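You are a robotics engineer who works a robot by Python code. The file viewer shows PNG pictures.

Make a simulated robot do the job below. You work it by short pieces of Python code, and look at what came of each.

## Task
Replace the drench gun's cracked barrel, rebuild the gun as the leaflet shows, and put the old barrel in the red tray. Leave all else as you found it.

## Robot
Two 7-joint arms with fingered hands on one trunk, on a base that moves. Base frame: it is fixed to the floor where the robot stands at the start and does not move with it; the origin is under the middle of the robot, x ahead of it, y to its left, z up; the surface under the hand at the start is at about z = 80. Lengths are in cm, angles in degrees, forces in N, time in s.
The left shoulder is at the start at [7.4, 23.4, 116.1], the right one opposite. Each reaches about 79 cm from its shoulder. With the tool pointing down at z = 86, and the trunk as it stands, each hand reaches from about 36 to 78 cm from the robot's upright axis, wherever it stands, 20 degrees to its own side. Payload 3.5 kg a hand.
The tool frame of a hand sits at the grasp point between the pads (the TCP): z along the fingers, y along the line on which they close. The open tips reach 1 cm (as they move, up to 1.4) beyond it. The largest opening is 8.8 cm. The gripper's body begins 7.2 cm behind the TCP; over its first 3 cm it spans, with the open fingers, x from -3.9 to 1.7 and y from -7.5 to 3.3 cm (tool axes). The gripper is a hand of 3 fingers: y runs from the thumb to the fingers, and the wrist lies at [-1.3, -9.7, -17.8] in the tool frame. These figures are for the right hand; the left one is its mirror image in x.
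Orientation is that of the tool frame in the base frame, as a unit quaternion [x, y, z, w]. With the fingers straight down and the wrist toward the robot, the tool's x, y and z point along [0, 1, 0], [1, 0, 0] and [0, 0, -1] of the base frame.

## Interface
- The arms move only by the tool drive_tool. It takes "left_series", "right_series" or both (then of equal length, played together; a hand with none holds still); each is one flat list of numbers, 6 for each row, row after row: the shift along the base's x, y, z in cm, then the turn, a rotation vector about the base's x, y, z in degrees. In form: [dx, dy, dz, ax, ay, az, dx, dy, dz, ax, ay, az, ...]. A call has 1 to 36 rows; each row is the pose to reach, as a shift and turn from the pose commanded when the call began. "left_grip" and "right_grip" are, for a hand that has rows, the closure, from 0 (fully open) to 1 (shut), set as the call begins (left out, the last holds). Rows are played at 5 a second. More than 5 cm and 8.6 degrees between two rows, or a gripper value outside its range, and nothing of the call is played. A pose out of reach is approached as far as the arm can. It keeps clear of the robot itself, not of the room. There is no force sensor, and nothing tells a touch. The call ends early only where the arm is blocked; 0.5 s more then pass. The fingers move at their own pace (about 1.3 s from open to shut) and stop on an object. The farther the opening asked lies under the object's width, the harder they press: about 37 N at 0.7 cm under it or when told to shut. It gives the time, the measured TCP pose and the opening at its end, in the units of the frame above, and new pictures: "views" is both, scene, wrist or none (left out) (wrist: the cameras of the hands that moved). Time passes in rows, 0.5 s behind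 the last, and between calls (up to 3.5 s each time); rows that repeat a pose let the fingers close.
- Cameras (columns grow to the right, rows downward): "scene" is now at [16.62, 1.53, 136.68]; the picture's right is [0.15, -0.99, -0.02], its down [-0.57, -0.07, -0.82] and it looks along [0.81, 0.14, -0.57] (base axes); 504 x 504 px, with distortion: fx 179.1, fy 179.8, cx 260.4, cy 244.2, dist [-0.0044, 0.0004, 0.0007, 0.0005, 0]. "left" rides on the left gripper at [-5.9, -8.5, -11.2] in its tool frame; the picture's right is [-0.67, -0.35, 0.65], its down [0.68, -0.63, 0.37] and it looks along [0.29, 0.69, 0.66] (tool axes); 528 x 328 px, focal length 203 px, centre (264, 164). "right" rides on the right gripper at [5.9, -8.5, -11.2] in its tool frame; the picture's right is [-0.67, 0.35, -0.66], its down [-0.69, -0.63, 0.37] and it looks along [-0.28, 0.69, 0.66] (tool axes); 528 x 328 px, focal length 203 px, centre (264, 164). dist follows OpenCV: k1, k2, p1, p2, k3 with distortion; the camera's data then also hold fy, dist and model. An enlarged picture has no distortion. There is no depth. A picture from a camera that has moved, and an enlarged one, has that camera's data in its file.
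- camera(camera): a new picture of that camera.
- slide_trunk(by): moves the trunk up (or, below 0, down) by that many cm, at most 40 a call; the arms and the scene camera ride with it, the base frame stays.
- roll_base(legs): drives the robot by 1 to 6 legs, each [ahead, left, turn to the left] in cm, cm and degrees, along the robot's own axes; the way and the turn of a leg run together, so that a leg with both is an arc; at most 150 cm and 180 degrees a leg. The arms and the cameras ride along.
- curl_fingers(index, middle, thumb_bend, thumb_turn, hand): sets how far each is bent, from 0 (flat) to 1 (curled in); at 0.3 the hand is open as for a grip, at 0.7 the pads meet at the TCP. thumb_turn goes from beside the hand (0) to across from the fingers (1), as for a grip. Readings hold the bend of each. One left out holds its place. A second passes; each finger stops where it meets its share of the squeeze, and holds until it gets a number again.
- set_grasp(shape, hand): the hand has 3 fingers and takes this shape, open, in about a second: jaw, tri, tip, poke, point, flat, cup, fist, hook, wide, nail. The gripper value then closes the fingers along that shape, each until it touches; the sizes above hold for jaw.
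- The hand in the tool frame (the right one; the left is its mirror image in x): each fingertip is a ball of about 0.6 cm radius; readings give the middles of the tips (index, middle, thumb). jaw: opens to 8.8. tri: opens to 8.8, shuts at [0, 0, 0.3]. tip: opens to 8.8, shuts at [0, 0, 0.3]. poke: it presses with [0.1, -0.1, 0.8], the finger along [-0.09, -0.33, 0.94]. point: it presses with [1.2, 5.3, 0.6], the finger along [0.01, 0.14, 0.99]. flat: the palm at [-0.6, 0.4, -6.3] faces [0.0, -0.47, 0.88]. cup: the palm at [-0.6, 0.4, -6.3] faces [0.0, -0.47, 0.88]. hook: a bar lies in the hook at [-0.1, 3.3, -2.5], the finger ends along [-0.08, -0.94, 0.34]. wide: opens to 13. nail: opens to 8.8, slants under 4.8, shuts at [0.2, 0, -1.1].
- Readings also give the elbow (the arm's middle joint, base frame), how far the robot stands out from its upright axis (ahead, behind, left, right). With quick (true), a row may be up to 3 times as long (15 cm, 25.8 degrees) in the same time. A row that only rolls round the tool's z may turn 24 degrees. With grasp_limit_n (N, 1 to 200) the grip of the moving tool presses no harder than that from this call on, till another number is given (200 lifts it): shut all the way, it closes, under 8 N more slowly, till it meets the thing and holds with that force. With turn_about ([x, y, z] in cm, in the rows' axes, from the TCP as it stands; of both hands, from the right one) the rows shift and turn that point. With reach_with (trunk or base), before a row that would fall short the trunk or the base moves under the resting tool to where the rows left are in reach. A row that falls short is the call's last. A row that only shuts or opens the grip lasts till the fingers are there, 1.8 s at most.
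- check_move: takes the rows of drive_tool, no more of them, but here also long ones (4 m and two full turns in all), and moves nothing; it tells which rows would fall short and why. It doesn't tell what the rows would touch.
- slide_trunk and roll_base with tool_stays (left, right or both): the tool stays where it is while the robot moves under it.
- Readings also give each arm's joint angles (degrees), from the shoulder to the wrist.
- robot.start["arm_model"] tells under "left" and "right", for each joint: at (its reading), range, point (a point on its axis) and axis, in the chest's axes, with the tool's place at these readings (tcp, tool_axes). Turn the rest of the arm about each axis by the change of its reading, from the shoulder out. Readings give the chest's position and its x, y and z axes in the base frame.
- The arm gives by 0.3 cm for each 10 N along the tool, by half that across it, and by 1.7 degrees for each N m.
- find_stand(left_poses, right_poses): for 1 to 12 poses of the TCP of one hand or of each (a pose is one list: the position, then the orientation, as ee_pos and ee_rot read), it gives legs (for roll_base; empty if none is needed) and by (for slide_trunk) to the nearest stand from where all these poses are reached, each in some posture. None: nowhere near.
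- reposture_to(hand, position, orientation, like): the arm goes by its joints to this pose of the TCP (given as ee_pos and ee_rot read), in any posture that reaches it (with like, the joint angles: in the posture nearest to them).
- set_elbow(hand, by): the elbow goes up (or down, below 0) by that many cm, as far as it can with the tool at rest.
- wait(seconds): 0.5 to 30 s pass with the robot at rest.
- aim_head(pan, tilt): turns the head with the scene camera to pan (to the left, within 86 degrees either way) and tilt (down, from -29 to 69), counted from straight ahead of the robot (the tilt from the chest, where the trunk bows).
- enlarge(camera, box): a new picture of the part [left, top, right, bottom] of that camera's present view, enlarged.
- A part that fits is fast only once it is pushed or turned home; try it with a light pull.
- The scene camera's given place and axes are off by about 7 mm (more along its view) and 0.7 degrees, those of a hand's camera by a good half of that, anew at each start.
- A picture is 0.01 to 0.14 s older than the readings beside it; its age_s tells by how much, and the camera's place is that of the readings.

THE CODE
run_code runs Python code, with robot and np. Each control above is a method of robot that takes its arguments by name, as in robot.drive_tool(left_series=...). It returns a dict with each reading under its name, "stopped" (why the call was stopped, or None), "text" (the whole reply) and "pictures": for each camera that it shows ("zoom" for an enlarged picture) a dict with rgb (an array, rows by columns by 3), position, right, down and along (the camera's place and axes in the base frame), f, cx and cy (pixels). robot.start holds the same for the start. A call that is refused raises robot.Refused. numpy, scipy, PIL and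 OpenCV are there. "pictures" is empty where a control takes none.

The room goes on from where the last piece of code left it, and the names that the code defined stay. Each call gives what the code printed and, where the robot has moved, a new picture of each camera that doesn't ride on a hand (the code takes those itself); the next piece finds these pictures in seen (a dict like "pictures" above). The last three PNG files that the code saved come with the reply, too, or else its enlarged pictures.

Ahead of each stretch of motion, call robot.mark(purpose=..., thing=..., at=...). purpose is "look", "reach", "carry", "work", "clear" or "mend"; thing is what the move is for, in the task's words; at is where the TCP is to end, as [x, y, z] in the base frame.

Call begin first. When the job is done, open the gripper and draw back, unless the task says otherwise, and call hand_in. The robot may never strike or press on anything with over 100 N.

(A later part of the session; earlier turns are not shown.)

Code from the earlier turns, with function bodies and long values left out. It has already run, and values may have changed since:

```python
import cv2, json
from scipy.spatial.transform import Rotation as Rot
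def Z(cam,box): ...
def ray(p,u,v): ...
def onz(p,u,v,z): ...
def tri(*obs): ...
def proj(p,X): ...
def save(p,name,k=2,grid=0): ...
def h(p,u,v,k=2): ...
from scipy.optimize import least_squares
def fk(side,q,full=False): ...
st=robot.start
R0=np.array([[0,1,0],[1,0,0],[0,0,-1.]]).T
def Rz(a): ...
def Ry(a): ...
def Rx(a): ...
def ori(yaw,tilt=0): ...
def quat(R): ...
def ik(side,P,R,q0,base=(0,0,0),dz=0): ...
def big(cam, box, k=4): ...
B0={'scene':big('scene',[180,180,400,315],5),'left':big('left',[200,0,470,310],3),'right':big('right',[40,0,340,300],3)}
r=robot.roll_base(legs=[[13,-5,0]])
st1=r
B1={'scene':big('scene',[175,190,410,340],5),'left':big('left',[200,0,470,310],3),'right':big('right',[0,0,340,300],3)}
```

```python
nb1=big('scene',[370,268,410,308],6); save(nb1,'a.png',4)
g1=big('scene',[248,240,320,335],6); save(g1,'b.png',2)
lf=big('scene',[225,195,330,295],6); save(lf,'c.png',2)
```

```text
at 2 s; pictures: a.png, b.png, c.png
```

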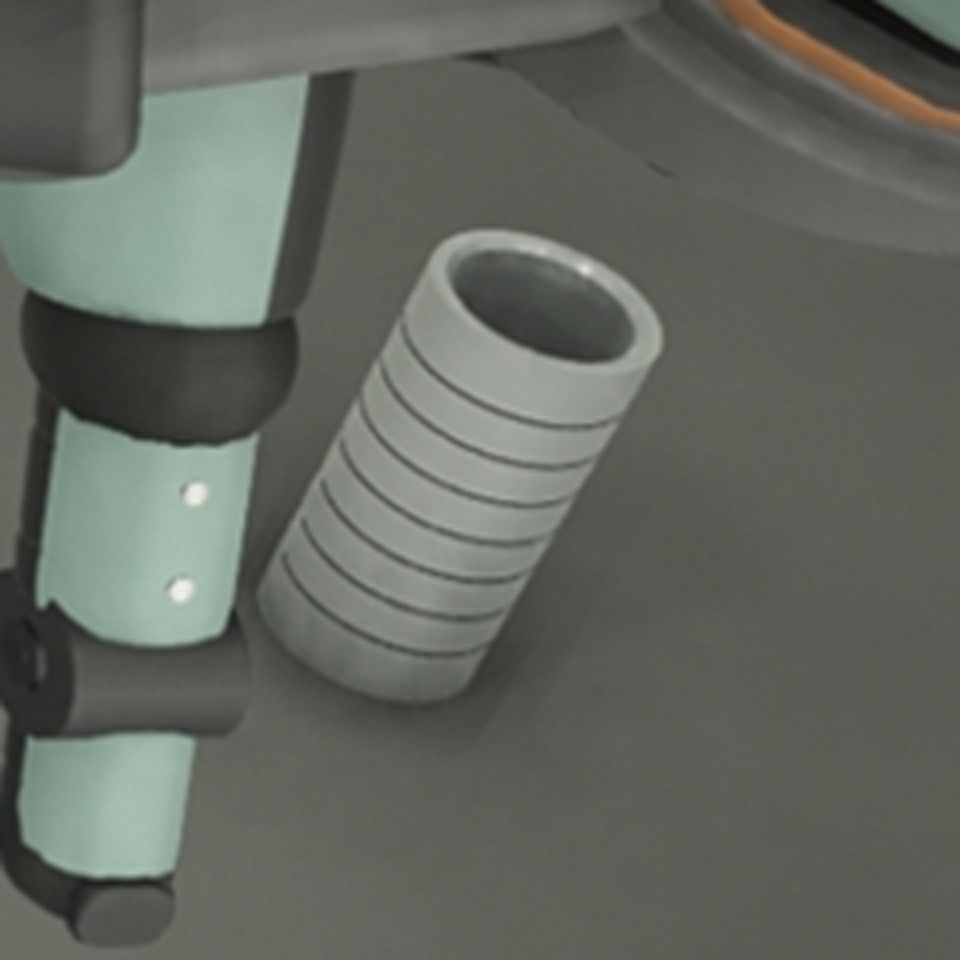

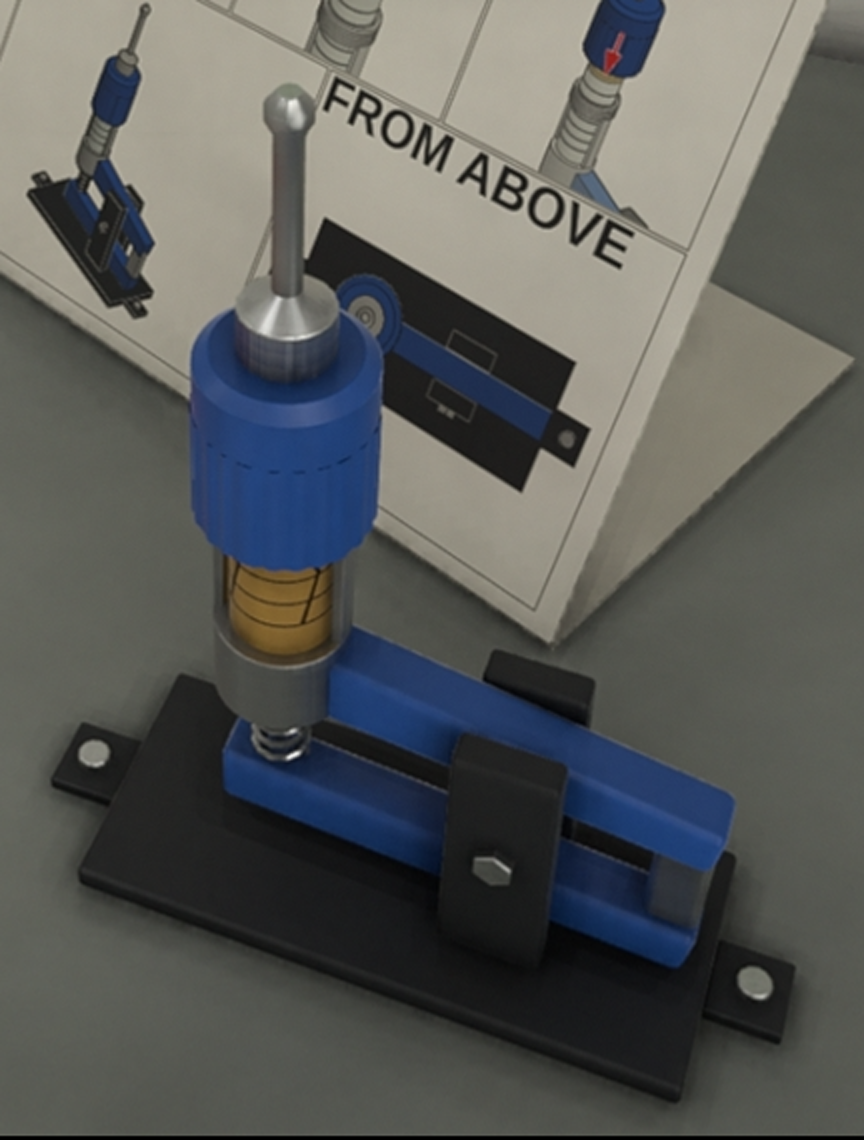

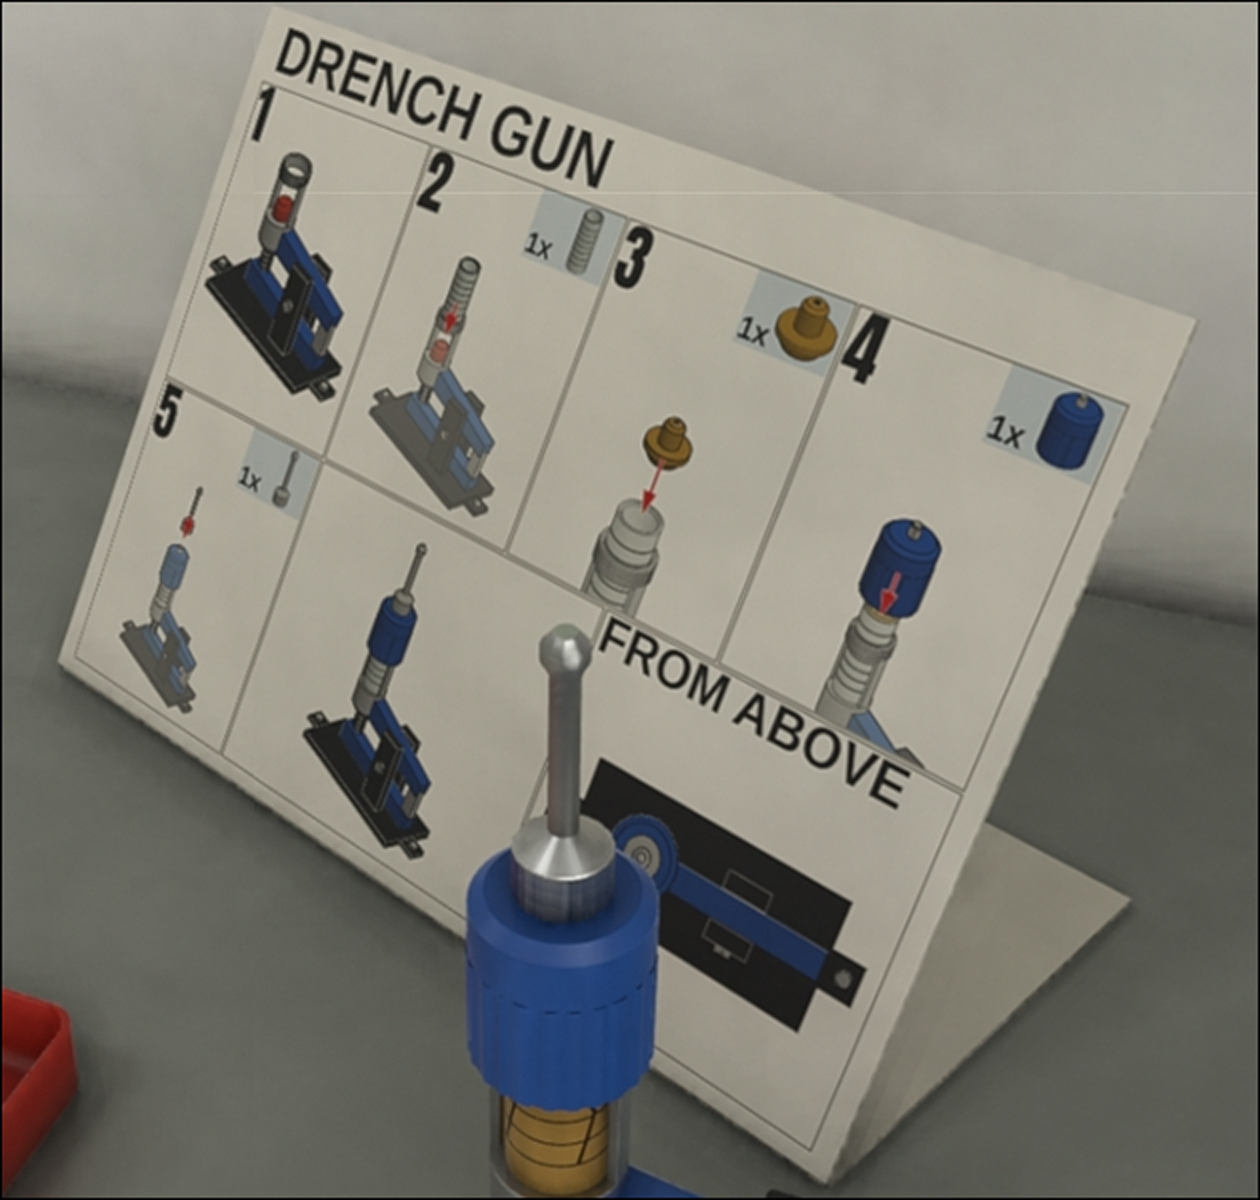

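```python
TL=tri((B1['scene'],364,28),(B1['left'],30,192),(B0['scene'],407,40),(B0['left'],41,123))[0]
TR=tri((B1['scene'],748,158),(B1['right'],924,136),(B0['scene'],765,139),(B0['right'],878,155))[0]
BL=tri((B1['scene'],274,301),(B1['left'],188,443),(B0['scene'],323,290),(B0['left'],182,356))[0]
print(TL,TR,BL)
ex=(TR-TL)/np.linalg.norm(TR-TL); ey=BL-TL; ey-=ex*(ey@ex); ey/=np.linalg.norm(ey)
LP=[TL,ex,ey]; PX=30
def rect(p):
    W,H=int(32*PX),int(23*PX)
    src=np.float32([[0,0],[W,0],[W,H],[0,H]])
    X=[LP[0]+LP[1]*(u/PX-1)+LP[2]*(v/PX-1) for u,v in src]
    Hm=cv2.getPerspectiveTransform(src,np.float32(proj(p,X)))
    g=cv2.warpPerspective(p['rgb'],Hm,(W,H),flags=cv2.INTER_CUBIC|cv2.WARP_INVERSE_MAP)
    return g,Hm
ref,_=rect(B1['scene'])
ims=[rect(p)[0] for p in (B1['scene'],B1['left'],B1['right'],B0['left'])]
save(np.vstack([np.hstack(ims[:2]),np.hstack(ims[2:])])[::1,::1],'a.png',1)
```

```text
[106.35  15.07 108.61] [ 86.27 -16.36 107.75] [100.92  24.6   81.24]
at 2 s; pictures: a.png
```

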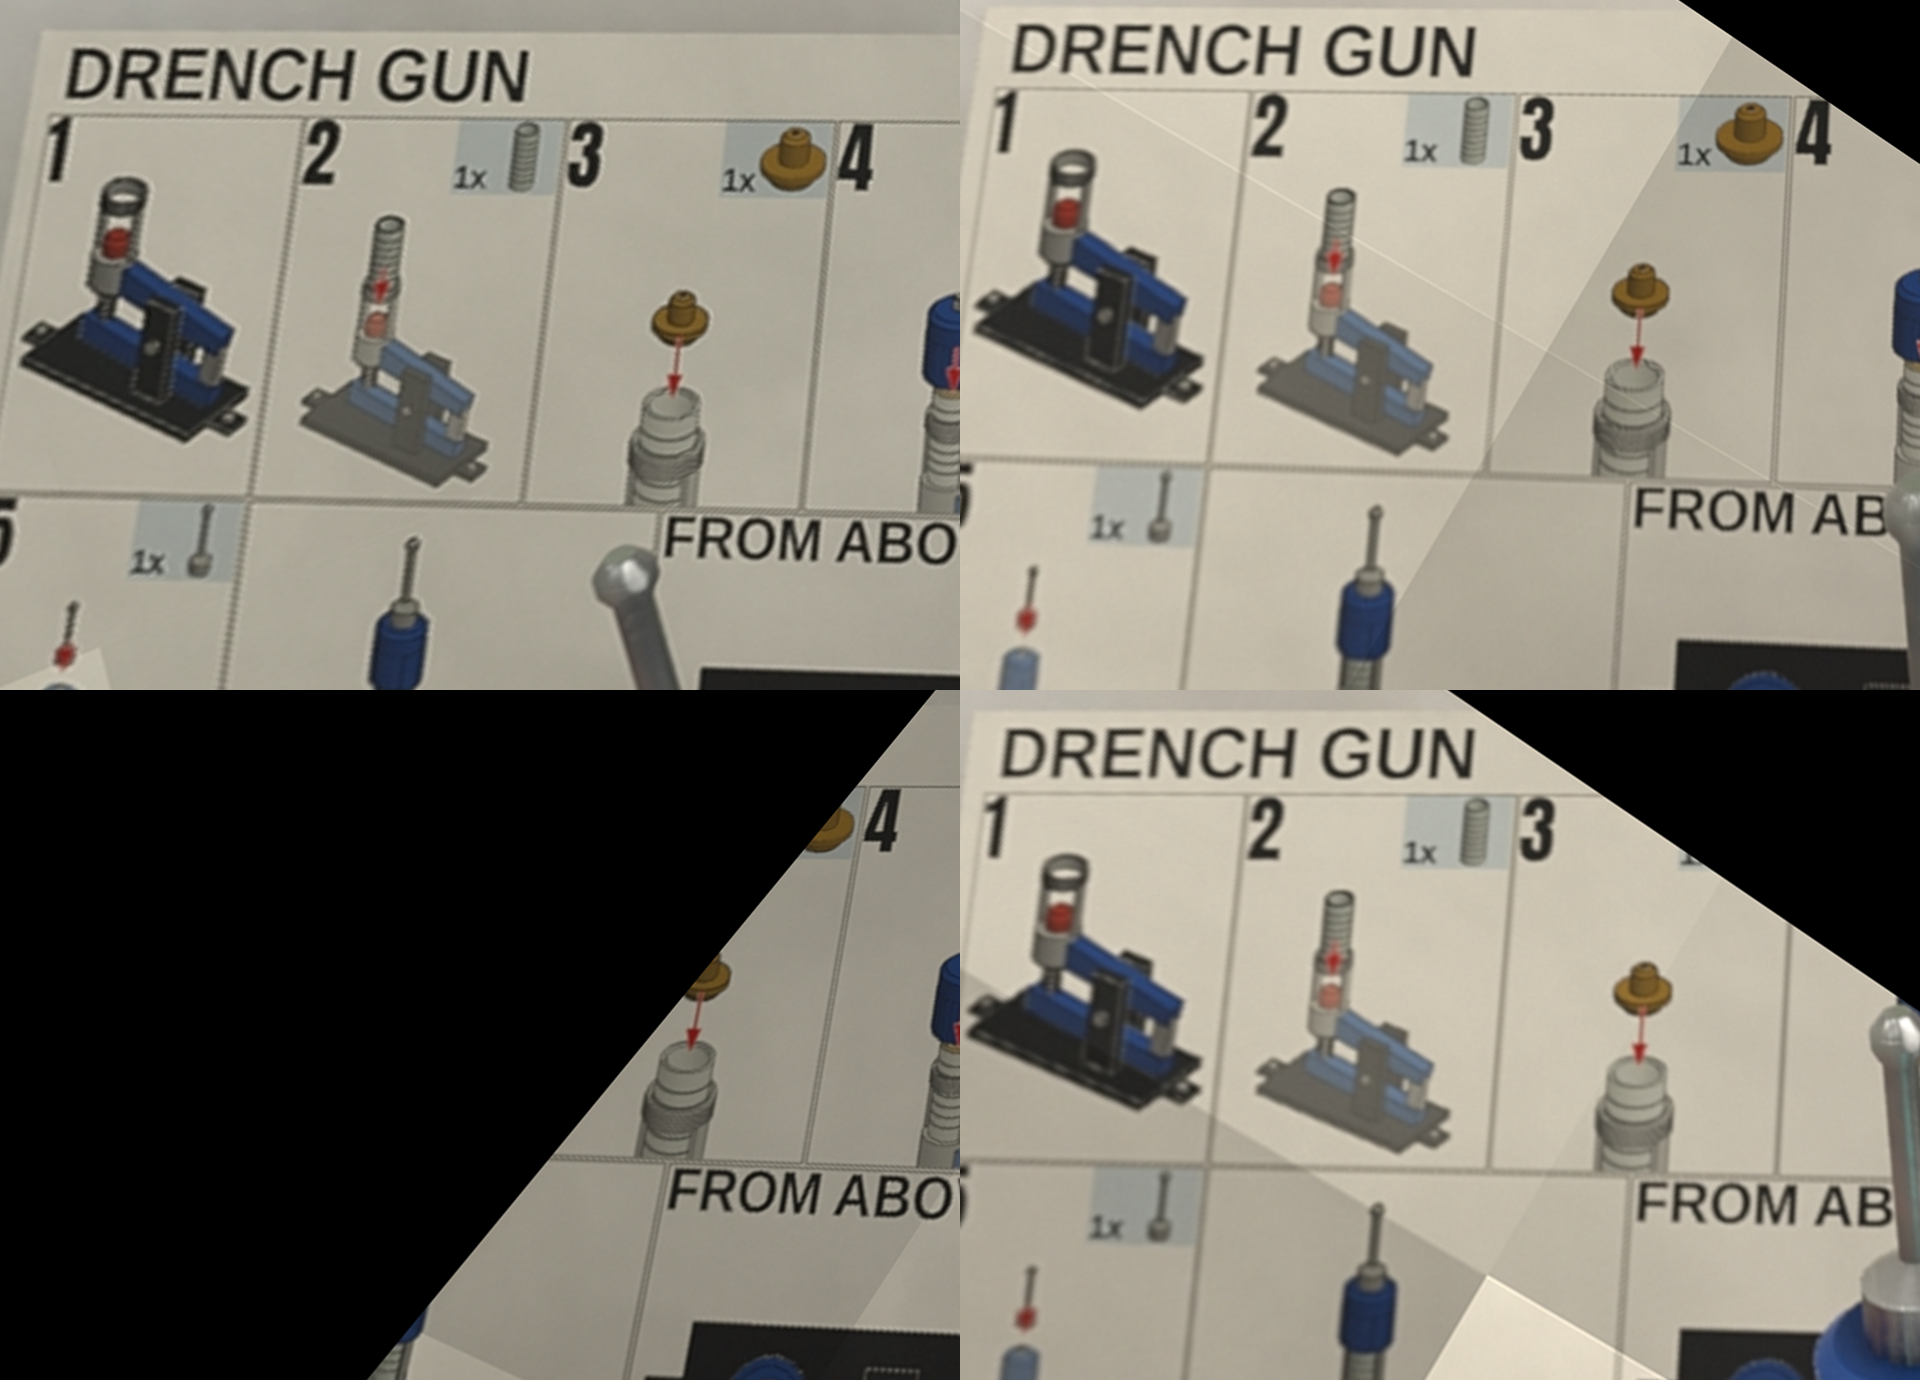

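```python
PX=22
def rect(p):
    W,H=int(42*PX),int(34*PX)
    src=np.float32([[0,0],[W,0],[W,H],[0,H]])
    X=[LP[0]+LP[1]*(u/PX-4)+LP[2]*(v/PX-1) for u,v in src]
    Hm=cv2.getPerspectiveTransform(src,np.float32(proj(p,X)))
    g=cv2.warpPerspective(p['rgb'],Hm,(W,H),flags=cv2.INTER_CUBIC|cv2.WARP_INVERSE_MAP)
    return g,Hm
ref,_=rect(B1['scene']); gref=cv2.cvtColor(ref,cv2.COLOR_RGB2GRAY)
sift=cv2.SIFT_create(); k0,d0=sift.detectAndCompute(gref,None)
cand=cv2.goodFeaturesToTrack(cv2.GaussianBlur(gref,(0,0),2),60,0.02,60,blockSize=21)[:,0].round().astype(int)
def leaf(p):
    g,Hm=rect(p); g=cv2.cvtColor(g,cv2.COLOR_RGB2GRAY)
    k1,d1=sift.detectAndCompute(g,None)
    if d1 is None or len(k1)<8: return {}
    m=[a for a,b in cv2.BFMatcher().knnMatch(d0,d1,k=2) if a.distance<0.75*b.distance]
    if len(m)<8: return {}
    Hh,inl=cv2.findHomography(np.float32([k0[a.queryIdx].pt for a in m]),np.float32([k1[a.trainIdx].pt for a in m]),cv2.RANSAC,2)
    if Hh is None or inl.sum()<8: return {}
    Hm=Hm@Hh
    g=cv2.cvtColor(cv2.warpPerspective(p['rgb'],Hm,gref.shape[::-1],flags=cv2.INTER_CUBIC|cv2.WARP_INVERSE_MAP),cv2.COLOR_RGB2GRAY)
    out={};w=22;s=6
    for i,(u,v) in enumerate(cand):
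        if min(u,v)<w+s or u+w+s>=g.shape[1] or v+w+s>=g.shape[0]: continue
        c=cv2.matchTemplate(g[v-w-s:v+w+s+1,u-w-s:u+w+s+1],gref[v-w:v+w+1,u-w:u+w+1],cv2.TM_CCOEFF_NORMED)
        j,k=np.unravel_index(c.argmax(),c.shape)
        if c.max()<0.93 or j in(0,2*s) or k in(0,2*s): continue
        du=k-s+0.5*(c[j,k-1]-c[j,k+1])/(c[j,k-1]-2*c[j,k]+c[j,k+1]); dv=j-s+0.5*(c[j-1,k]-c[j+1,k])/(c[j-1,k]-2*c[j,k]+c[j+1,k])
        x=Hm@[u+du,v+dv,1]; out['lf%d'%i]=x[:2]/x[2]
    return out
def blob(p,u,v,r=14):
    u,v=int(round(u)),int(round(v)); g=cv2.cvtColor(p['rgb'],cv2.COLOR_RGB2GRAY)[v-r:v+r+1,u-r:u+r+1].astype(float)
    c=np.median(g[r-2:r+3,r-2:r+3]); m=(g>0.72*c).astype(np.uint8)
    n,lab=cv2.connectedComponents(m,connectivity=4); yy,xx=np.nonzero(lab==lab[r,r])
    return np.array([u-r+xx.mean(),v-r+yy.mean()])
OBS=[]
def add(p,d,tag): OBS.append(dict(p=p,cam=p['cam'],pts=d,tag=tag))
man={('scene',0):dict(Lb=(462,495),Rb=(707,565),hex=(615,521),ball=(556,239),FL=(460,535),FR=(682,598),foot=(732,369)),
('left',0):dict(Lb=(461,362),Rb=(745,183),hex=(640,233),ball=(384,20),FL=(500,386),FR=(765,228)),
('right',0):dict(Lb=(323,216),Rb=(501,462),hex=(439,355),FL=(278,240),FR=(446,470),foot=(678,348)),
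('scene',1):dict(Lb=(404,564),Rb=(679,660),hex=(570,612),ball=(485,296),FL=(398,615),FR=(648,704),foot=(721,400)),
('left',1):dict(Lb=(524,506),ball=(476,179),FL=(574,544)),
('right',1):dict(Lb=(171,216),Rb=(422,541),FL=(82,250),FR=(331,561),foot=(711,374))}
for (c,i),d in man.items():
    p=(B0,B1)[i][c]; o=leaf(p); n=len(o)
    for k,uv in d.items():
        if k in('Lb','Rb'): o[k]=blob(p,*uv); print(c,i,k,o[k]-uv,end='; ')
        elif k in ('ball','foot'): o[k]=np.array(uv,float)
    print(n); add(p,o,i)
v=ref.copy()
for i,(a,b) in enumerate(cand): cv2.putText(v,str(i),(a,b),0,0.5,(255,0,0),1)
save(v,'a.png',1)
```

```text
scene 0 Lb [ 0.81 -0.25]; scene 0 Rb [0.12 0.13]; 42
left 0 Lb [-0.25  0.39]; left 0 Rb [ 0.26 -0.77]; 32
right 0 Lb [ 0.73 -0.45]; right 0 Rb [ 0.19 -0.08]; 18
scene 1 Lb [-0.32 -0.34]; scene 1 Rb [ 0.09 -0.9 ]; 52
left 1 Lb [-0.26  0.32]; 38
right 1 Lb [-0.8 -0.3]; right 1 Rb [0.5  0.18]; 19
at 2 s; pictures: a.png
```

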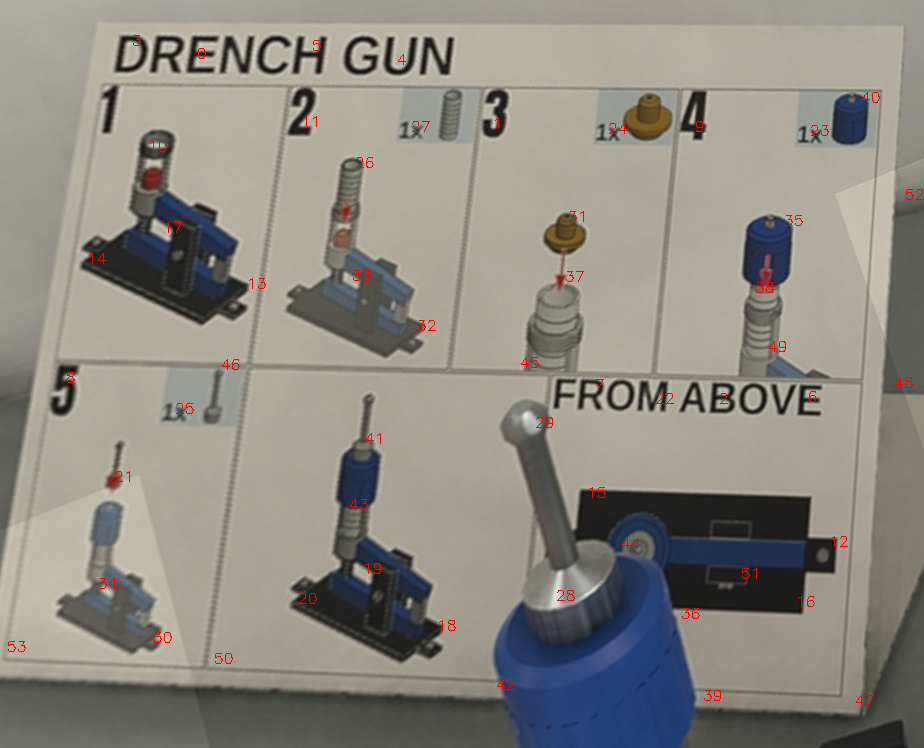

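```python
bad={'lf%d'%i for i in (28,29,42,39,36,52,48,47,53)}
def pose(r,s): return np.array(r[s+'_ee_pos']),Rot.from_quat(r[s+'_ee_rot']).as_matrix()
def tips(r,s):
    P,R=pose(r,s); return np.array(r[s+'_fingertips'])@R.T+P
def crop(p,c,w,k):
    x0,y0=int(c[0]-w),int(c[1]-w)
    M=np.array([[k,0,-k*x0],[0,k,-k*y0]],float)
    q=dict(p); q['rgb']=cv2.warpAffine(p['rgb'],M,(int(2*w*k),int(2*w*k)),flags=cv2.INTER_CUBIC)
    q['f']=p['f']*k;q['cx']=(p['cx']-x0)*k;q['cy']=(p['cy']-y0)*k;q.pop('fy',None);return q
def gam(im,g=0.6): return (255*(im/255.)**g).astype(np.uint8)
def drawball(im,p,X,r,col=(255,0,0)):
    X=np.array(X);o=np.array(p['position']);d=X-o;L=np.linalg.norm(d);d/=L
    a=np.cross(d,[0,0,1]);a/=np.linalg.norm(a);b=np.cross(d,a);t=np.linspace(0,2*np.pi,40)
    pts=proj(p,X+r*(np.outer(np.cos(t),a)+np.outer(np.sin(t),b)))
    cv2.polylines(im,[(pts*16).astype(np.int32)],True,col,1,cv2.LINE_AA,4)
tiles=[];FT=[]
for cam,s in [('right','right'),('left','left'),('scene','right'),('scene','left')]:
    T=tips(st1,s); p=B1[cam]
    for c in (T[:2].mean(0),T[2]):
        q=crop(p,proj(p,c),60,4); im=gam(q['rgb']).copy()
        for t in T: drawball(im,q,t,0.6)
        tiles.append(im);FT.append(q); print(cam,s,proj(q,T).round().tolist())
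save(np.vstack([np.hstack(tiles[:4]),np.hstack(tiles[4:])]),'a.png',1)
```

```text
right right [[187.0, 189.0], [293.0, 298.0], [-379.0, 1501.0]]
right right [[807.0, -1071.0], [913.0, -962.0], [241.0, 241.0]]
left left [[296.0, 182.0], [192.0, 299.0], [860.0, 1499.0]]
left left [[-320.0, -1074.0], [-424.0, -957.0], [244.0, 243.0]]
scene right [[187.0, 237.0], [294.0, 244.0], [523.0, 898.0]]
scene right [[-93.0, -419.0], [14.0, -412.0], [243.0, 242.0]]
scene left [[292.0, 243.0], [190.0, 240.0], [-139.0, 782.0]]
scene left [[672.0, -297.0], [570.0, -300.0], [241.0, 242.0]]
at 2 s; pictures: a.png
```

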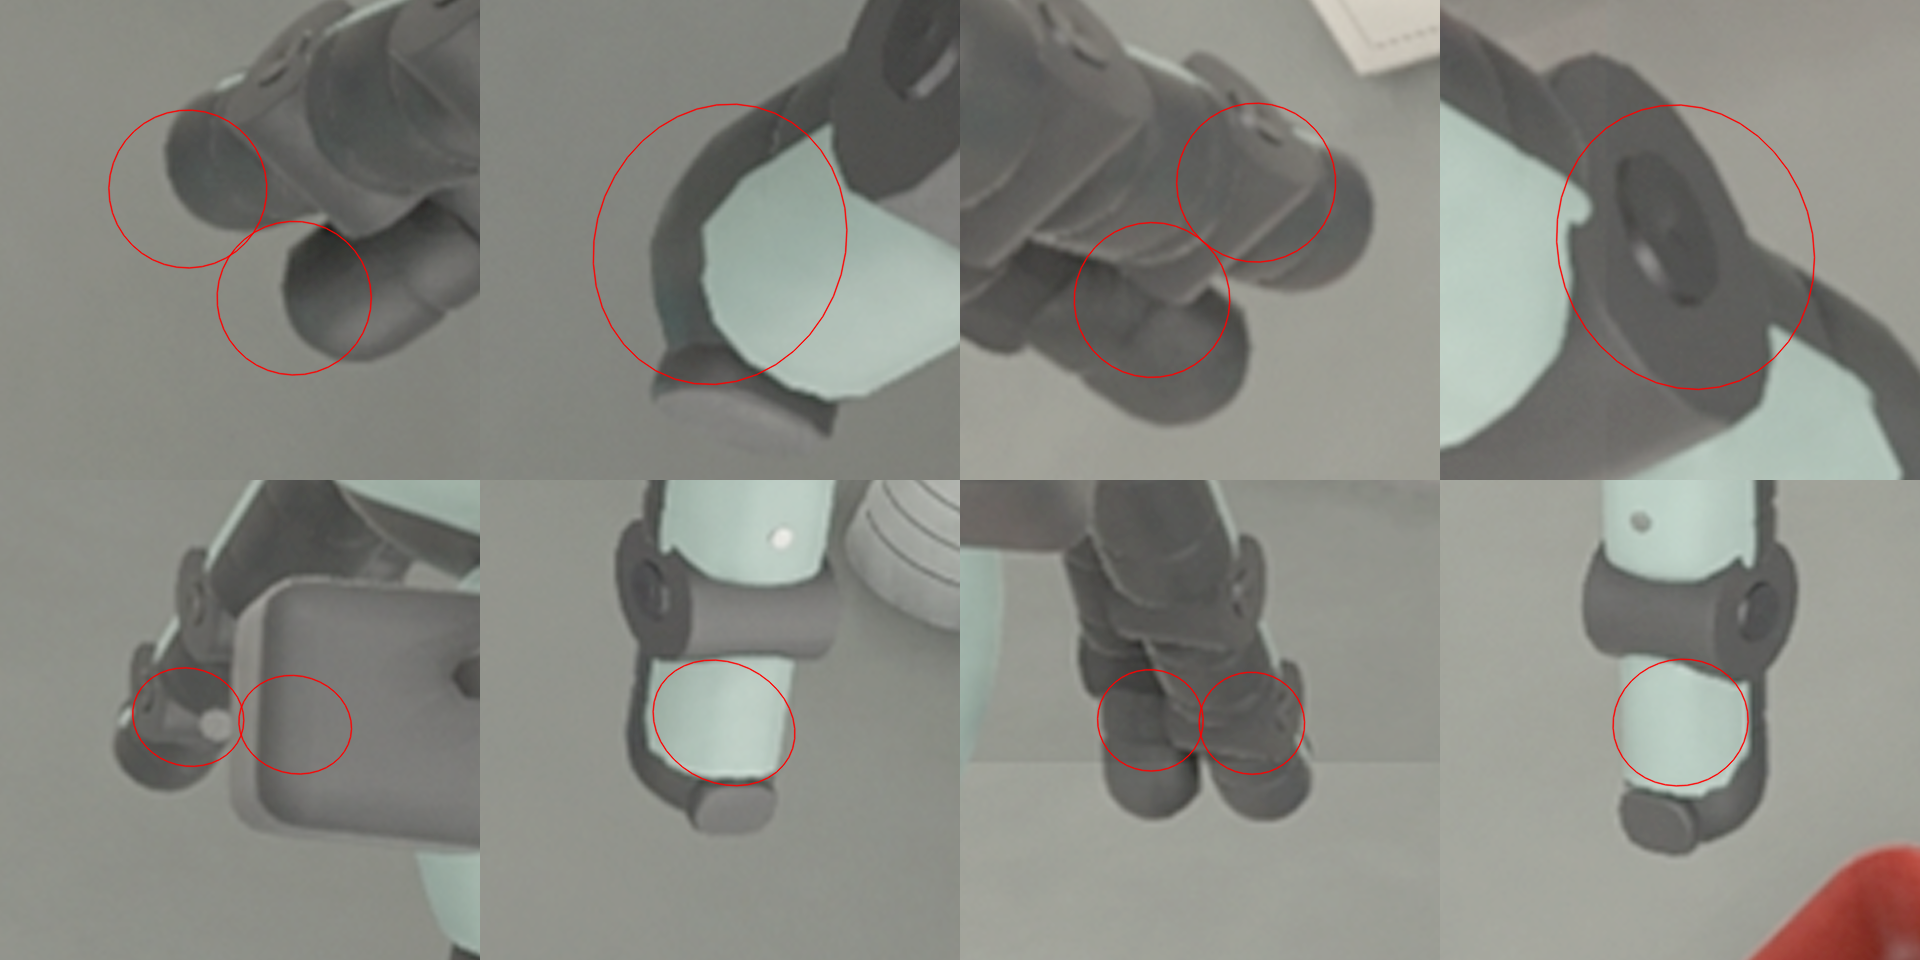

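```python
def camR(p): return np.array([p['right'],p['down'],p['along']],float).T
for r_,B in((st,B0),(st1,B1)):
    for s in('left','right'):
        P,R=pose(r_,s); print(s,R.T@(B[s]['position']-P),Rot.from_matrix(R.T@camR(B[s])).as_rotvec(degrees=True))
    print('scene',B['scene']['position']-np.array(r_['chest position']),Rot.from_matrix(camR(B['scene'])).as_euler('ZYX',degrees=True))
def uncrop(q,p,uv): 
    k=q['f']/p['f']; return np.array([(uv[0]-q['cx'])/k+p['cx'],(uv[1]-q['cy'])/k+p['cy']])
# tool-frame observations: (obs index, hand, name, uv)
TO=[]
idx={(o['cam'],o['tag']):i for i,o in enumerate(OBS)}
def bright(p,u,v,r=7):
    g=p['rgb'].astype(float)[v-r:v+r+1,u-r:u+r+1]; s=g[...,0]-g[...,1]; w=np.clip(s-(np.median(s)+s.max())/2,0,None); yy,xx=np.mgrid[-r:r+1,-r:r+1]
    return np.array([u+(w*xx).sum()/w.sum(),v+(w*yy).sum()/w.sum()])
TO+=[(idx['right',1],'right',np.array(st1['right_fingertips'][0]),uncrop(FT[0],B1['right'],(238,160)),3),(idx['right',1],'right',np.array(st1['right_fingertips'][1]),uncrop(FT[0],B1['right'],(355,289)),3),
(idx['left',1],'left',np.array(st1['left_fingertips'][0]),uncrop(FT[2],B1['left'],(341,220)),3),(idx['left',1],'left',np.array(st1['left_fingertips'][1]),uncrop(FT[2],B1['left'],(217,353)),3),
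(idx['scene',1],'left',np.array(st1['left_fingertips'][0]),uncrop(FT[6],B1['scene'],(304,295)),2.5),(idx['scene',1],'left',np.array(st1['left_fingertips'][1]),uncrop(FT[6],B1['scene'],(191,294)),2.5),
(idx['scene',1],'right',np.array(st1['right_fingertips'][0]),uncrop(FT[4],B1['scene'],(166,260)),2.5)]
for c,s,a,b in[('right','right',(841,765),(801,788)),('left','left',(181,817),(223,839)),('scene','right',(1015,492),(1013,512)),('scene','left',(69,298),(67,317))]:
    for n,uv in(('d1',a),('d2',b)):
        x=bright(B1[c],*uv); print(c,s,x-uv); TO.append((idx[c,1],s,n,x,2.5))
HP={0:{s:pose(st,s) for s in('left','right')},1:{s:pose(st1,s) for s in('left','right')}}
CAMS=['scene','left','right']
MNT={}
for s in('left','right'):
    MNT[s]=(np.mean([pose(r_,s)[1].T@(B[s]['position']-pose(r_,s)[0]) for r_,B in((st,B0),(st1,B1))],0),Rot.from_matrix([pose(r_,s)[1].T@camR(B[s]) for r_,B in((st,B0),(st1,B1))]).mean().as_matrix())
```

```text
left [ -5.88  -8.53 -11.21] [ -41.63  -46.86 -130.82]
right [  5.93  -8.43 -11.19] [-41.72  46.95 130.58]
scene [15.05  1.54 21.81] [ -81.24    1.25 -125.05]
left [ -5.88  -8.58 -11.03] [ -41.63  -47.03 -130.83]
right [  5.99  -8.58 -11.32] [-41.56  46.86 130.73]
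scene [15.17  1.47 21.88] [ -81.24    1.27 -125.07]
right right [0.13 1.23]
right right [0.36 0.3 ]
left left [0.52 1.06]
left left [0.74 0.78]
scene right [0.29 0.36]
scene right [-0.62  0.49]
scene left [-0.7  0.4]
scene left [-0.36  3.44]
at 2 s; pictures: none, as the robot has not moved
```

```python
np.set_printoptions(precision=3,suppress=True)
for s in CAMS: print(s,B0[s]['position'],B1[s]['position'],B1[s]['position']-B0[s]['position'],Rot.from_matrix(camR(B1[s])@camR(B0[s]).T).as_rotvec(degrees=True))
for s in('left','right'): print(s,pose(st1,s)[0]-pose(st,s)[0])
def corr(p,cal=None):
    cal=CAL if cal is None else cal
    c=cal[p['cam']]; R=camR(p); q=dict(p); q['position']=np.array(p['position'])+R@c[:3]
    R=R@Rot.from_rotvec(np.radians(c[3:])).as_matrix(); q['right'],q['down'],q['along']=R.T; return q
from scipy.sparse import lil_matrix
def BA(sp=0.06,sr=0.06,verbose=True):
    names={}
    for o in OBS:
        for k,uv in o['pts'].items():
            if k not in bad: names.setdefault(k,[]).append((o['p'],*uv))
    names={k:v for k,v in names.items() if len(v)>=3}; N=list(names); X0=np.array([tri(*names[k])[0] for k in N]); ni={k:i for i,k in enumerate(N)}
    hk=sorted({(OBS[i]['tag'],s) for i,s,*_ in TO},key=str)
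    n0=18;n1=n0+6*len(OBS);n2=n1+3*len(N);n3=n2+6
    x0=np.r_[np.zeros(n1),X0.ravel(),[-.3,-6,-3.5,-.3,-6,-2.5]]
    II=[np.array([ni[k] for k in o['pts'] if k in ni],int) for o in OBS]; UV=[np.array([o['pts'][k] for k in o['pts'] if k in ni]).reshape(-1,2) for o in OBS]
    def cams(x):
        cal={c:x[6*i:6*i+6] for i,c in enumerate(CAMS)}
        return cal,[corr(o['p'],{o['cam']:cal[o['cam']]+x[n0+6*i:n0+6*i+6]}) for i,o in enumerate(OBS)]
    def f(x,parts=False):
        cal,Q=cams(x); X=x[n1:n2].reshape(-1,3); D=x[n2:n3].reshape(2,3)
        pr=np.r_[x[:3]/0.6,x[3:6]/0.6,x[6:18]/np.tile([.35]*3+[.4]*3,2),x[n0:n1]/np.tile([sp]*3+[sr]*3,len(OBS))]
        re=[((proj(q,X[i])-uv)/0.7).ravel() for q,i,uv in zip(Q,II,UV)]
        rt=[]
        for i,s,n,uv,sg in TO:
            t=D[int(n[1])-1]*([-1,1,1] if s=='left' else 1) if isinstance(n,str) else n
            P,R=toolpose(OBS[i]['tag'],s); rt.append((proj(Q[i],P+R@t)-uv)/sg)
        ex=[(X[ni['Lb'],2]-X[ni['Rb'],2])/0.03]
        if parts: return pr,re,rt,ex
        return np.r_[pr,np.concatenate(re),np.concatenate(rt),ex]
    r=least_squares(f,x0,loss='soft_l1',f_scale=2,max_nfev=40)
    cal,Q=cams(r.x); cov=np.linalg.pinv(r.jac.T@r.jac); sd=np.sqrt(np.diag(cov))
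    if verbose:
        pr,re,rt,ex=f(r.x,True)
        for i,c in enumerate(CAMS): print(c,cal[c],sd[6*i:6*i+6])
        for i,o in enumerate(OBS): print(o['cam'],o['tag'],len(II[i]),round(float(np.sqrt(np.mean(re[i]**2))*.7),2) if len(II[i]) else None,r.x[n0+6*i:n0+6*i+6])
        print(np.array(rt).round(1).tolist())
        for k in N:
            if not k.startswith('lf'): print(k,r.x[n1+3*ni[k]:][:3],sd[n1+3*ni[k]:][:3])
    return cal,{(o['cam'],o['tag']):q for o,q in zip(OBS,Q)},{k:r.x[n1+3*ni[k]:][:3] for k in N}
CP={0:B0,1:B1}
def toolpose(tag,s):
    p=CP[tag][s]; R=camR(p)@MNT[s][1].T; return np.array(p['position'])-R@MNT[s][0],R
CAL,QQ,PT=BA()
```

```text
scene [ 16.62   1.53 136.68] [ 29.68  -3.49 136.67] [13.06 -5.02 -0.01] [ 0.016  0.026 -0.005]
left [ 36.46  13.16 125.35] [ 49.44   8.15 125.36] [12.98 -5.01  0.01] [-0.054  0.043  0.008]
right [ 39.14 -10.99 117.55] [ 52.03 -15.98 117.47] [12.89 -4.99 -0.08] [ 0.135  0.117 -0.062]
left [13.   -5.01  0.17]
right [13.04 -5.05 -0.21]
scene [ 0.083  0.167 -0.492  0.93  -0.049  0.217] [0.15  0.179 0.131 0.207 0.16  0.103]
left [-0.104 -0.434  0.635 -0.447 -0.406 -0.053] [0.092 0.094 0.178 0.184 0.188 0.1  ]
right [-0.503  0.065 -0.207 -0.22   0.122  0.511] [0.093 0.105 0.181 0.197 0.187 0.137]
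scene 0 45 0.14 [-0.012 -0.019  0.008  0.019  0.013 -0.012]
left 0 35 0.11 [-0.027 -0.013 -0.01   0.034 -0.002 -0.039]
right 0 21 0.1 [-0.011  0.009 -0.04   0.007 -0.019  0.025]
scene 1 47 0.08 [ 0.013  0.021 -0.013 -0.011 -0.013  0.014]
left 1 40 0.1 [ 0.024  0.002  0.025 -0.044 -0.006  0.037]
right 1 21 0.08 [-0.001 -0.007  0.033 -0.012  0.022 -0.015]
[[0.4, 1.0], [-0.6, -0.8], [-1.0, 0.2], [0.3, -0.9], [-0.4, 0.2], [0.9, 0.0], [0.3, 0.9], [-0.2, -0.2], [-0.0, -0.1], [0.1, 0.1], [-0.0, 0.1], [0.2, 0.0], [0.3, 0.2], [-0.5, -0.4], [0.3, -0.1]]
Lb [70.87   5.904 81.791] [0.22  0.079 0.249]
Rb [ 65.744 -13.528  81.79 ] [0.199 0.09  0.249]
ball [ 69.252  -0.052 107.783] [0.206 0.044 0.165]
foot [ 92.249 -19.264  81.429] [0.46  0.151 0.388]
at 2 s; pictures: none, as the robot has not moved
```

```python
def fix(p,tag):
    q=dict(p); r=QQ[p['cam'],tag]
    for k in('position','right','down','along'): q[k]=r[k]
    return q
def circ(im,p,c,r,col=(255,0,0),R=np.eye(3),dots=True):
    t=np.linspace(0,2*np.pi,48); X=np.array(c)+r*(np.outer(np.cos(t),R[:,0])+np.outer(np.sin(t),R[:,1]))
    pts=proj(p,X)
    if dots:
        for x in pts: cv2.circle(im,tuple((x*16).astype(int)),14,col,-1,cv2.LINE_AA,4)
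    else: cv2.polylines(im,[(pts*16).astype(np.int32)],True,col,1,cv2.LINE_AA,4)
def rz(p,u,v,axy,r):
    # height where the ray first meets the upright cylinder of radius r
    o,d=ray(p,u,v); e=o[:2]-axy; a=d[:2]@d[:2]; b=e@d[:2]; c=e@e-r*r; t=(-b-np.sqrt(max(b*b-a*c,0)))/a; return (o+t*d)[2]
def sil(p,u,v,axy):
    o,d=ray(p,u,v); n=np.array([-d[1],d[0]])/np.hypot(*d[:2]); t=(axy-o[:2])@d[:2]/(d[:2]@d[:2]); return round(float((o[:2]-axy)@n),3),round(float((o+t*d)[2]),2)
G=np.array([69.25,-0.05]); g=fix(g1,1)
H=lambda u,v,k=2:((u+.5)/k-.5,(v+.5)/k-.5)
for n,a,b in[('ball',(263,110),(316,110)),('shaft',(272,220),(304,220)),('nozbase',(235,315),(340,315)),('cap',(191,385),(383,385)),('caplow',(192,500),(377,500)),('cup',(215,670),(352,620)),('barrel',(230,620),(333,620))]:
    print(n,sil(g,*H(*a),G),sil(g,*H(*b),G))
for n,uv,r_ in[('noz cyl top',(287,342),1.1),('noz bottom',(287,381),1.1),('cap chamfer top',(287,403),1.7),('cap chamfer bot',(287,427),2.1),('cap dash',(286,473),2.1),('cap bottom',(284,570),2.1),('cup top',(283,668),1.65),('cup bot',(281,727),1.65),('shaft base',(288,297),0.33)]:
    print(n,rz(g,*H(*uv),G,r_))
q=fix(nb1,1)
print(onz(q,*H(362,630,4),81.2), sil(q,*H(430,265,4),onz(q,*H(362,630,4),81.2)[:2]),sil(q,*H(660,350,4),onz(q,*H(362,630,4),81.2)[:2]),sil(q,*H(545,305,4),onz(q,*H(362,630,4),81.2)[:2]))
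```

```text
ball (0.609, 107.83) (-0.608, 107.86)
shaft (0.383, 104.6) (-0.379, 104.62)
nozbase (1.277, 101.62) (-1.303, 101.69)
cap (2.396, 99.35) (-2.431, 99.5)
caplow (2.432, 95.26) (-2.416, 95.44)
cup (1.888, 88.49) (-1.889, 90.73)
barrel (1.456, 90.54) (-1.371, 90.66)
noz cyl top 101.71820955207292
noz bottom 100.44547663283662
cap chamfer top 100.28079219112905
cap chamfer bot 99.8674289793235
cap dash 98.30918825960958
cap bottom 94.84571909058658
cup top 90.54018631757589
cup bot 88.09977994029524
shaft base 102.48212836813431
[ 81.666 -42.501  81.2  ] (1.398, 88.36) (-1.519, 88.64) (-0.067, 88.52)
at 2 s; pictures: none, as the robot has not moved
```

```python
for n,uv,r_ in[('noz cyl top',(287,342),1.29),('noz bottom',(287,381),1.29),('cap chamfer top',(287,403),2.0),('cap chamfer bot',(287,427),2.41),('cap dash',(286,473),2.41),('cap bottom',(284,570),2.45),('cup top',(283,668),1.89),('cup bot',(281,727),1.89),('shaft base',(288,297),0.38)]:
    print(n,rz(g,*H(*uv),G,r_))
l1=big('left',[335,40,440,160],6); l1=fix(l1,1); r1=fix(big('right',[40,0,150,100],6),1)
tiles=[]
for p in (g,l1,r1):
    q=crop(p,proj(p,[*G,99 if p is not r1 else 93]),200 if p is g else 320,2.4 if p is g else 1.5); im=q['rgb'].copy()
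    for z,r_ in[(101.9,1.29),(100.6,1.29),(100.6,2.0),(100.15,2.41),(95.2,2.43),(102.55,.38),(90.8,1.89)]: circ(im,q,[*G,z],r_)
    drawball(im,q,[*G,107.8],0.6); tiles.append(im[:,180:780])
save(np.hstack(tiles),'a.png',1)
```

```text
noz cyl top 101.8885705016362
noz bottom 100.62204574471633
cap chamfer top 100.56519042126007
cap chamfer bot 100.16775265134521
cap dash 98.62216100315162
cap bottom 95.2308384301987
cup top 90.82798312002865
cup bot 88.40275220935237
shaft base 102.52521903024919
at 2 s; pictures: a.png
```

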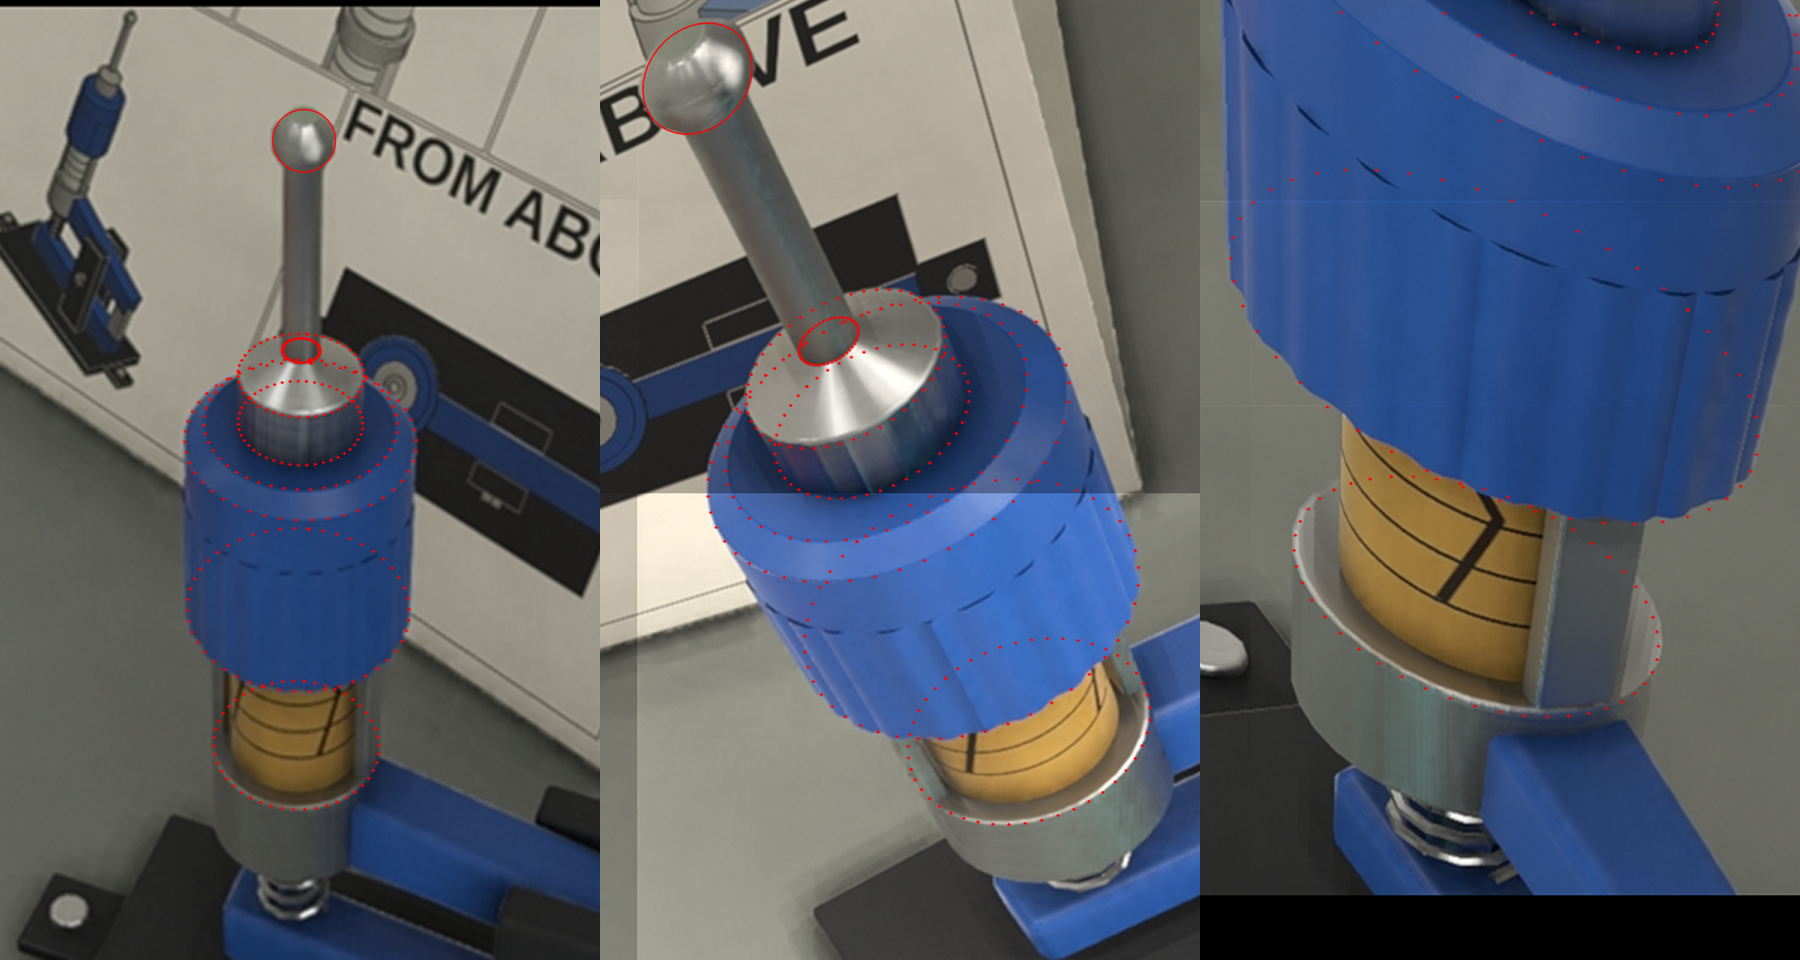

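```python
from scipy.spatial.transform import Slerp
CMD={}
for s in('left','right'):
    P=(pose(st1,s)[0]+pose(st,s)[0]+np.array([13.03,-5.0,0]))/2
    CMD[s]=[P,Rot.from_quat([st[s+'_ee_rot'],st1[s+'_ee_rot']]).mean().as_matrix()]
print(CMD)
LOG=[]
def path(s,wps,v=3.5,acc=1.2,vend=0.5,rad=3.0,w=7.0,start=None):
    W=[tuple(start or CMD[s])]+[(np.array(p,float),R) for p,R in wps]
    Rb=W[0][1]; V=[]; prev=np.zeros(3)
    for p,R in W:
        V.append(np.r_[p,Rot.from_matrix(R@Rb.T).as_rotvec(degrees=True)*v/w])
    V=np.array(V); D=[V[0]]
    for i in range(1,len(V)-1):
        a,b=V[i-1]-V[i],V[i+1]-V[i]; la,lb=np.linalg.norm(a),np.linalg.norm(b)
        ra=min(rad,la*0.5); rb=min(rad,lb*0.5)
        for t in np.linspace(0,1,20): D.append(V[i]+(1-t)**2*a/la*ra+t*t*b/lb*rb)
    D.append(V[-1]); D=np.array(D); L=np.r_[0,np.cumsum(np.linalg.norm(np.diff(D,axis=0),axis=1))]
    ss=np.linspace(0,L[-1],400); vel=np.minimum(v,np.minimum(np.sqrt(2*acc*ss+min(v,0.6*acc)**2),np.sqrt(2*acc*0.6*(L[-1]-ss)+min(v,vend)**2)))
    T=np.r_[0,np.cumsum(np.diff(ss)/(0.5*(vel[1:]+vel[:-1])))]; n=max(1,int(np.ceil(T[-1]-0.05)))
    sk=np.interp(np.linspace(0,T[-1],n+1)[1:],T,ss)
    X=np.array([np.interp(sk,L,D[:,j]) for j in range(6)]).T
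    X[:,:3]-=V[0,:3]; X[:,3:]*=w/v
    return X
def show(r,ss=('right',)):
    print('t',r['time_s'],'stopped',r['stopped'],'chest',r['chest position'])
    for s in ss:
        P,R=pose(r,s); print(s,'cmd',CMD[s][0],'err',P-CMD[s][0],'rot',Rot.from_matrix(R@CMD[s][1].T).as_rotvec(degrees=True).round(2),'w',r[s+'_gripper_width'],'tips',r[s+'_fingertips'],'q',r[s+'_joint angles'])
def play(rows,grip={},**kw):
    global last
    n=max(len(x) for x in rows.values()); a={}
    for s,x in rows.items():
        x=np.array(x,float); x=np.vstack([x]+[x[-1:]]*(n-len(x))); a[s+'_series']=[float(t) for t in x.round(4).ravel()]
        if s in grip: a[s+'_grip']=float(grip[s])
    r=robot.drive_tool(**a,**kw); last=r
    for s,x in rows.items():
        CMD[s]=[CMD[s][0]+np.array(x[-1][:3]),Rot.from_rotvec(x[-1][3:],degrees=True).as_matrix()@CMD[s][1]]
    LOG.append((r,{s:(CMD[s][0].copy(),CMD[s][1].copy()) for s in CMD})); show(r,tuple(rows))
    if r['stopped']: print(r['text'])
    return r
def go(s,wps,grip=None,lim=None,**kw):
    return play({s:path(s,wps,**kw)},{} if grip is None else {s:grip},**({} if lim is None else {'grasp_limit_n':lim}))
def grip(s,g,lim=None,n=1):
    return play({s:np.zeros((n,6))},{s:g},**({} if lim is None else {'grasp_limit_n':lim}))
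def chk(s,wps):
    P0,Rb=CMD[s]; rows=[np.r_[np.array(p)-P0,Rot.from_matrix(R@Rb.T).as_rotvec(degrees=True)] for p,R in wps]
    print(robot.check_move(**{s+'_series':[float(x) for x in np.ravel(rows)]})['text'])
RN=ori(0,14)
chk('right',[((69.2,-8,105),RN),((69.25,0,102),RN),((69.25,0,106),RN),((68,-38,95),RN),((68,-38,82.6),RN),((68,-38,92),RN),((69.25,0,106),R0),((69.25,0,99),R0),((68,-30,85),R0),((68,-22,83),R0),((81.7,-42.5,88),R0),((81.7,-42.5,100),R0),((69.25,0,106),R0)])
chk('right',[((69.25,0,100),ori(a)) for a in (0,-20,-40,-60,-80,-100)])
chk('right',[((69.25,0,100),ori(a)) for a in (0,20,40,60,80,100,120)])
```

```text
{'left': [array([ 58.005,  14.035, 114.225]), array([[ 0.   ,  1.   , -0.001],
       [ 1.   , -0.   ,  0.   ],
       [-0.   , -0.001, -1.   ]])], 'right': [array([ 60.565, -21.955, 106.235]), array([[ 0.001,  1.   , -0.003],
       [ 1.   , -0.001,  0.   ],
       [-0.   , -0.003, -1.   ]])]}
right hand would fall short: row 12 (row 12: joint 7 at its end (1 is at the shoulder); short by 3.2 cm and 1.0 degrees; another posture of the arm reaches the last pose; with reach_with the robot looks for a place from which the rows are in reach)
right fingertips at the last pose, as now bent (base frame): [[74.1, 0.5, 105.9], [74.2, -0.9, 105.8], [64.2, 0.0, 106.0]]
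right hand would fall short: row 5, 6 (row 5: the arm would meet the other arm; short by 0.0 cm and 18.0 degrees; no clear posture reaches the last pose from here; it does with the base 7.1 cm ahead and 7.1 to the left; it does with the tool turned by [17.0, -25.0, 0.0] degrees about the base axes; with reach_with the robot looks for a place from which the rows are in reach)
right fingertips at the last pose, as now bent (base frame): [[68.8, -4.9, 99.9], [67.4, -4.8, 99.8], [70.0, 4.9, 100.0]]
right hand would fall short: row 4, 5, 6, 7 (row 4: joint 7 at its end (1 is at the shoulder); short by 0.0 cm and 8.0 degrees; another posture of the arm reaches the last pose; with reach_with the robot looks for a place from which the rows are in reach)
right fingertips at the last pose, as now bent (base frame): [[66.3, 4.0, 99.9], [67.4, 4.8, 99.8], [71.7, -4.3, 100.0]]
at 2 s; pictures: scene
```

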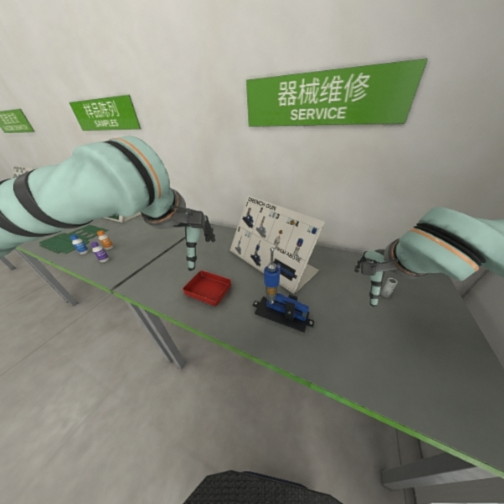

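```python
cN=np.array([-0.15,0.03,0.55])
PN=np.array([*G,101.5])-RN@cN; print(PN)
robot.mark(purpose='reach',thing='nozzle',at=list(PN))
r=go('right',[(PN+[0,-6,2.8],RN),(PN+[0,0,1.3],RN)],grip=0.53,rad=4)
def snap(tag,boxes,k=3):
    CP[tag]={}
    for c,b in boxes.items():
        p=big(c,b,k if c!='scene' else 5); CP[tag][c]=p; save(p,c+'.png',1)
snap(2,{'scene':[200,190,340,340],'left':[200,0,528,220],'right':[60,0,400,328]})
```

```text
[ 69.22   -0.038 102.07 ]
t 5.0 stopped None chest [14.73, -4.86, 114.61]
right cmd [ 69.22   -0.038 103.37 ] err [-0.05  -0.072  0.11 ] rot [-0.03  0.34 -0.12] w 4.08 tips [[0.54, 2.69, 0.29], [-0.87, 2.69, 0.25], [0.04, -2.68, 0.27]] q [100.8, 35.4, -73.8, 91.8, -142.5, 85.3, -116.9]
at 5 s; pictures: scene, scene.png, left.png, right.png
```

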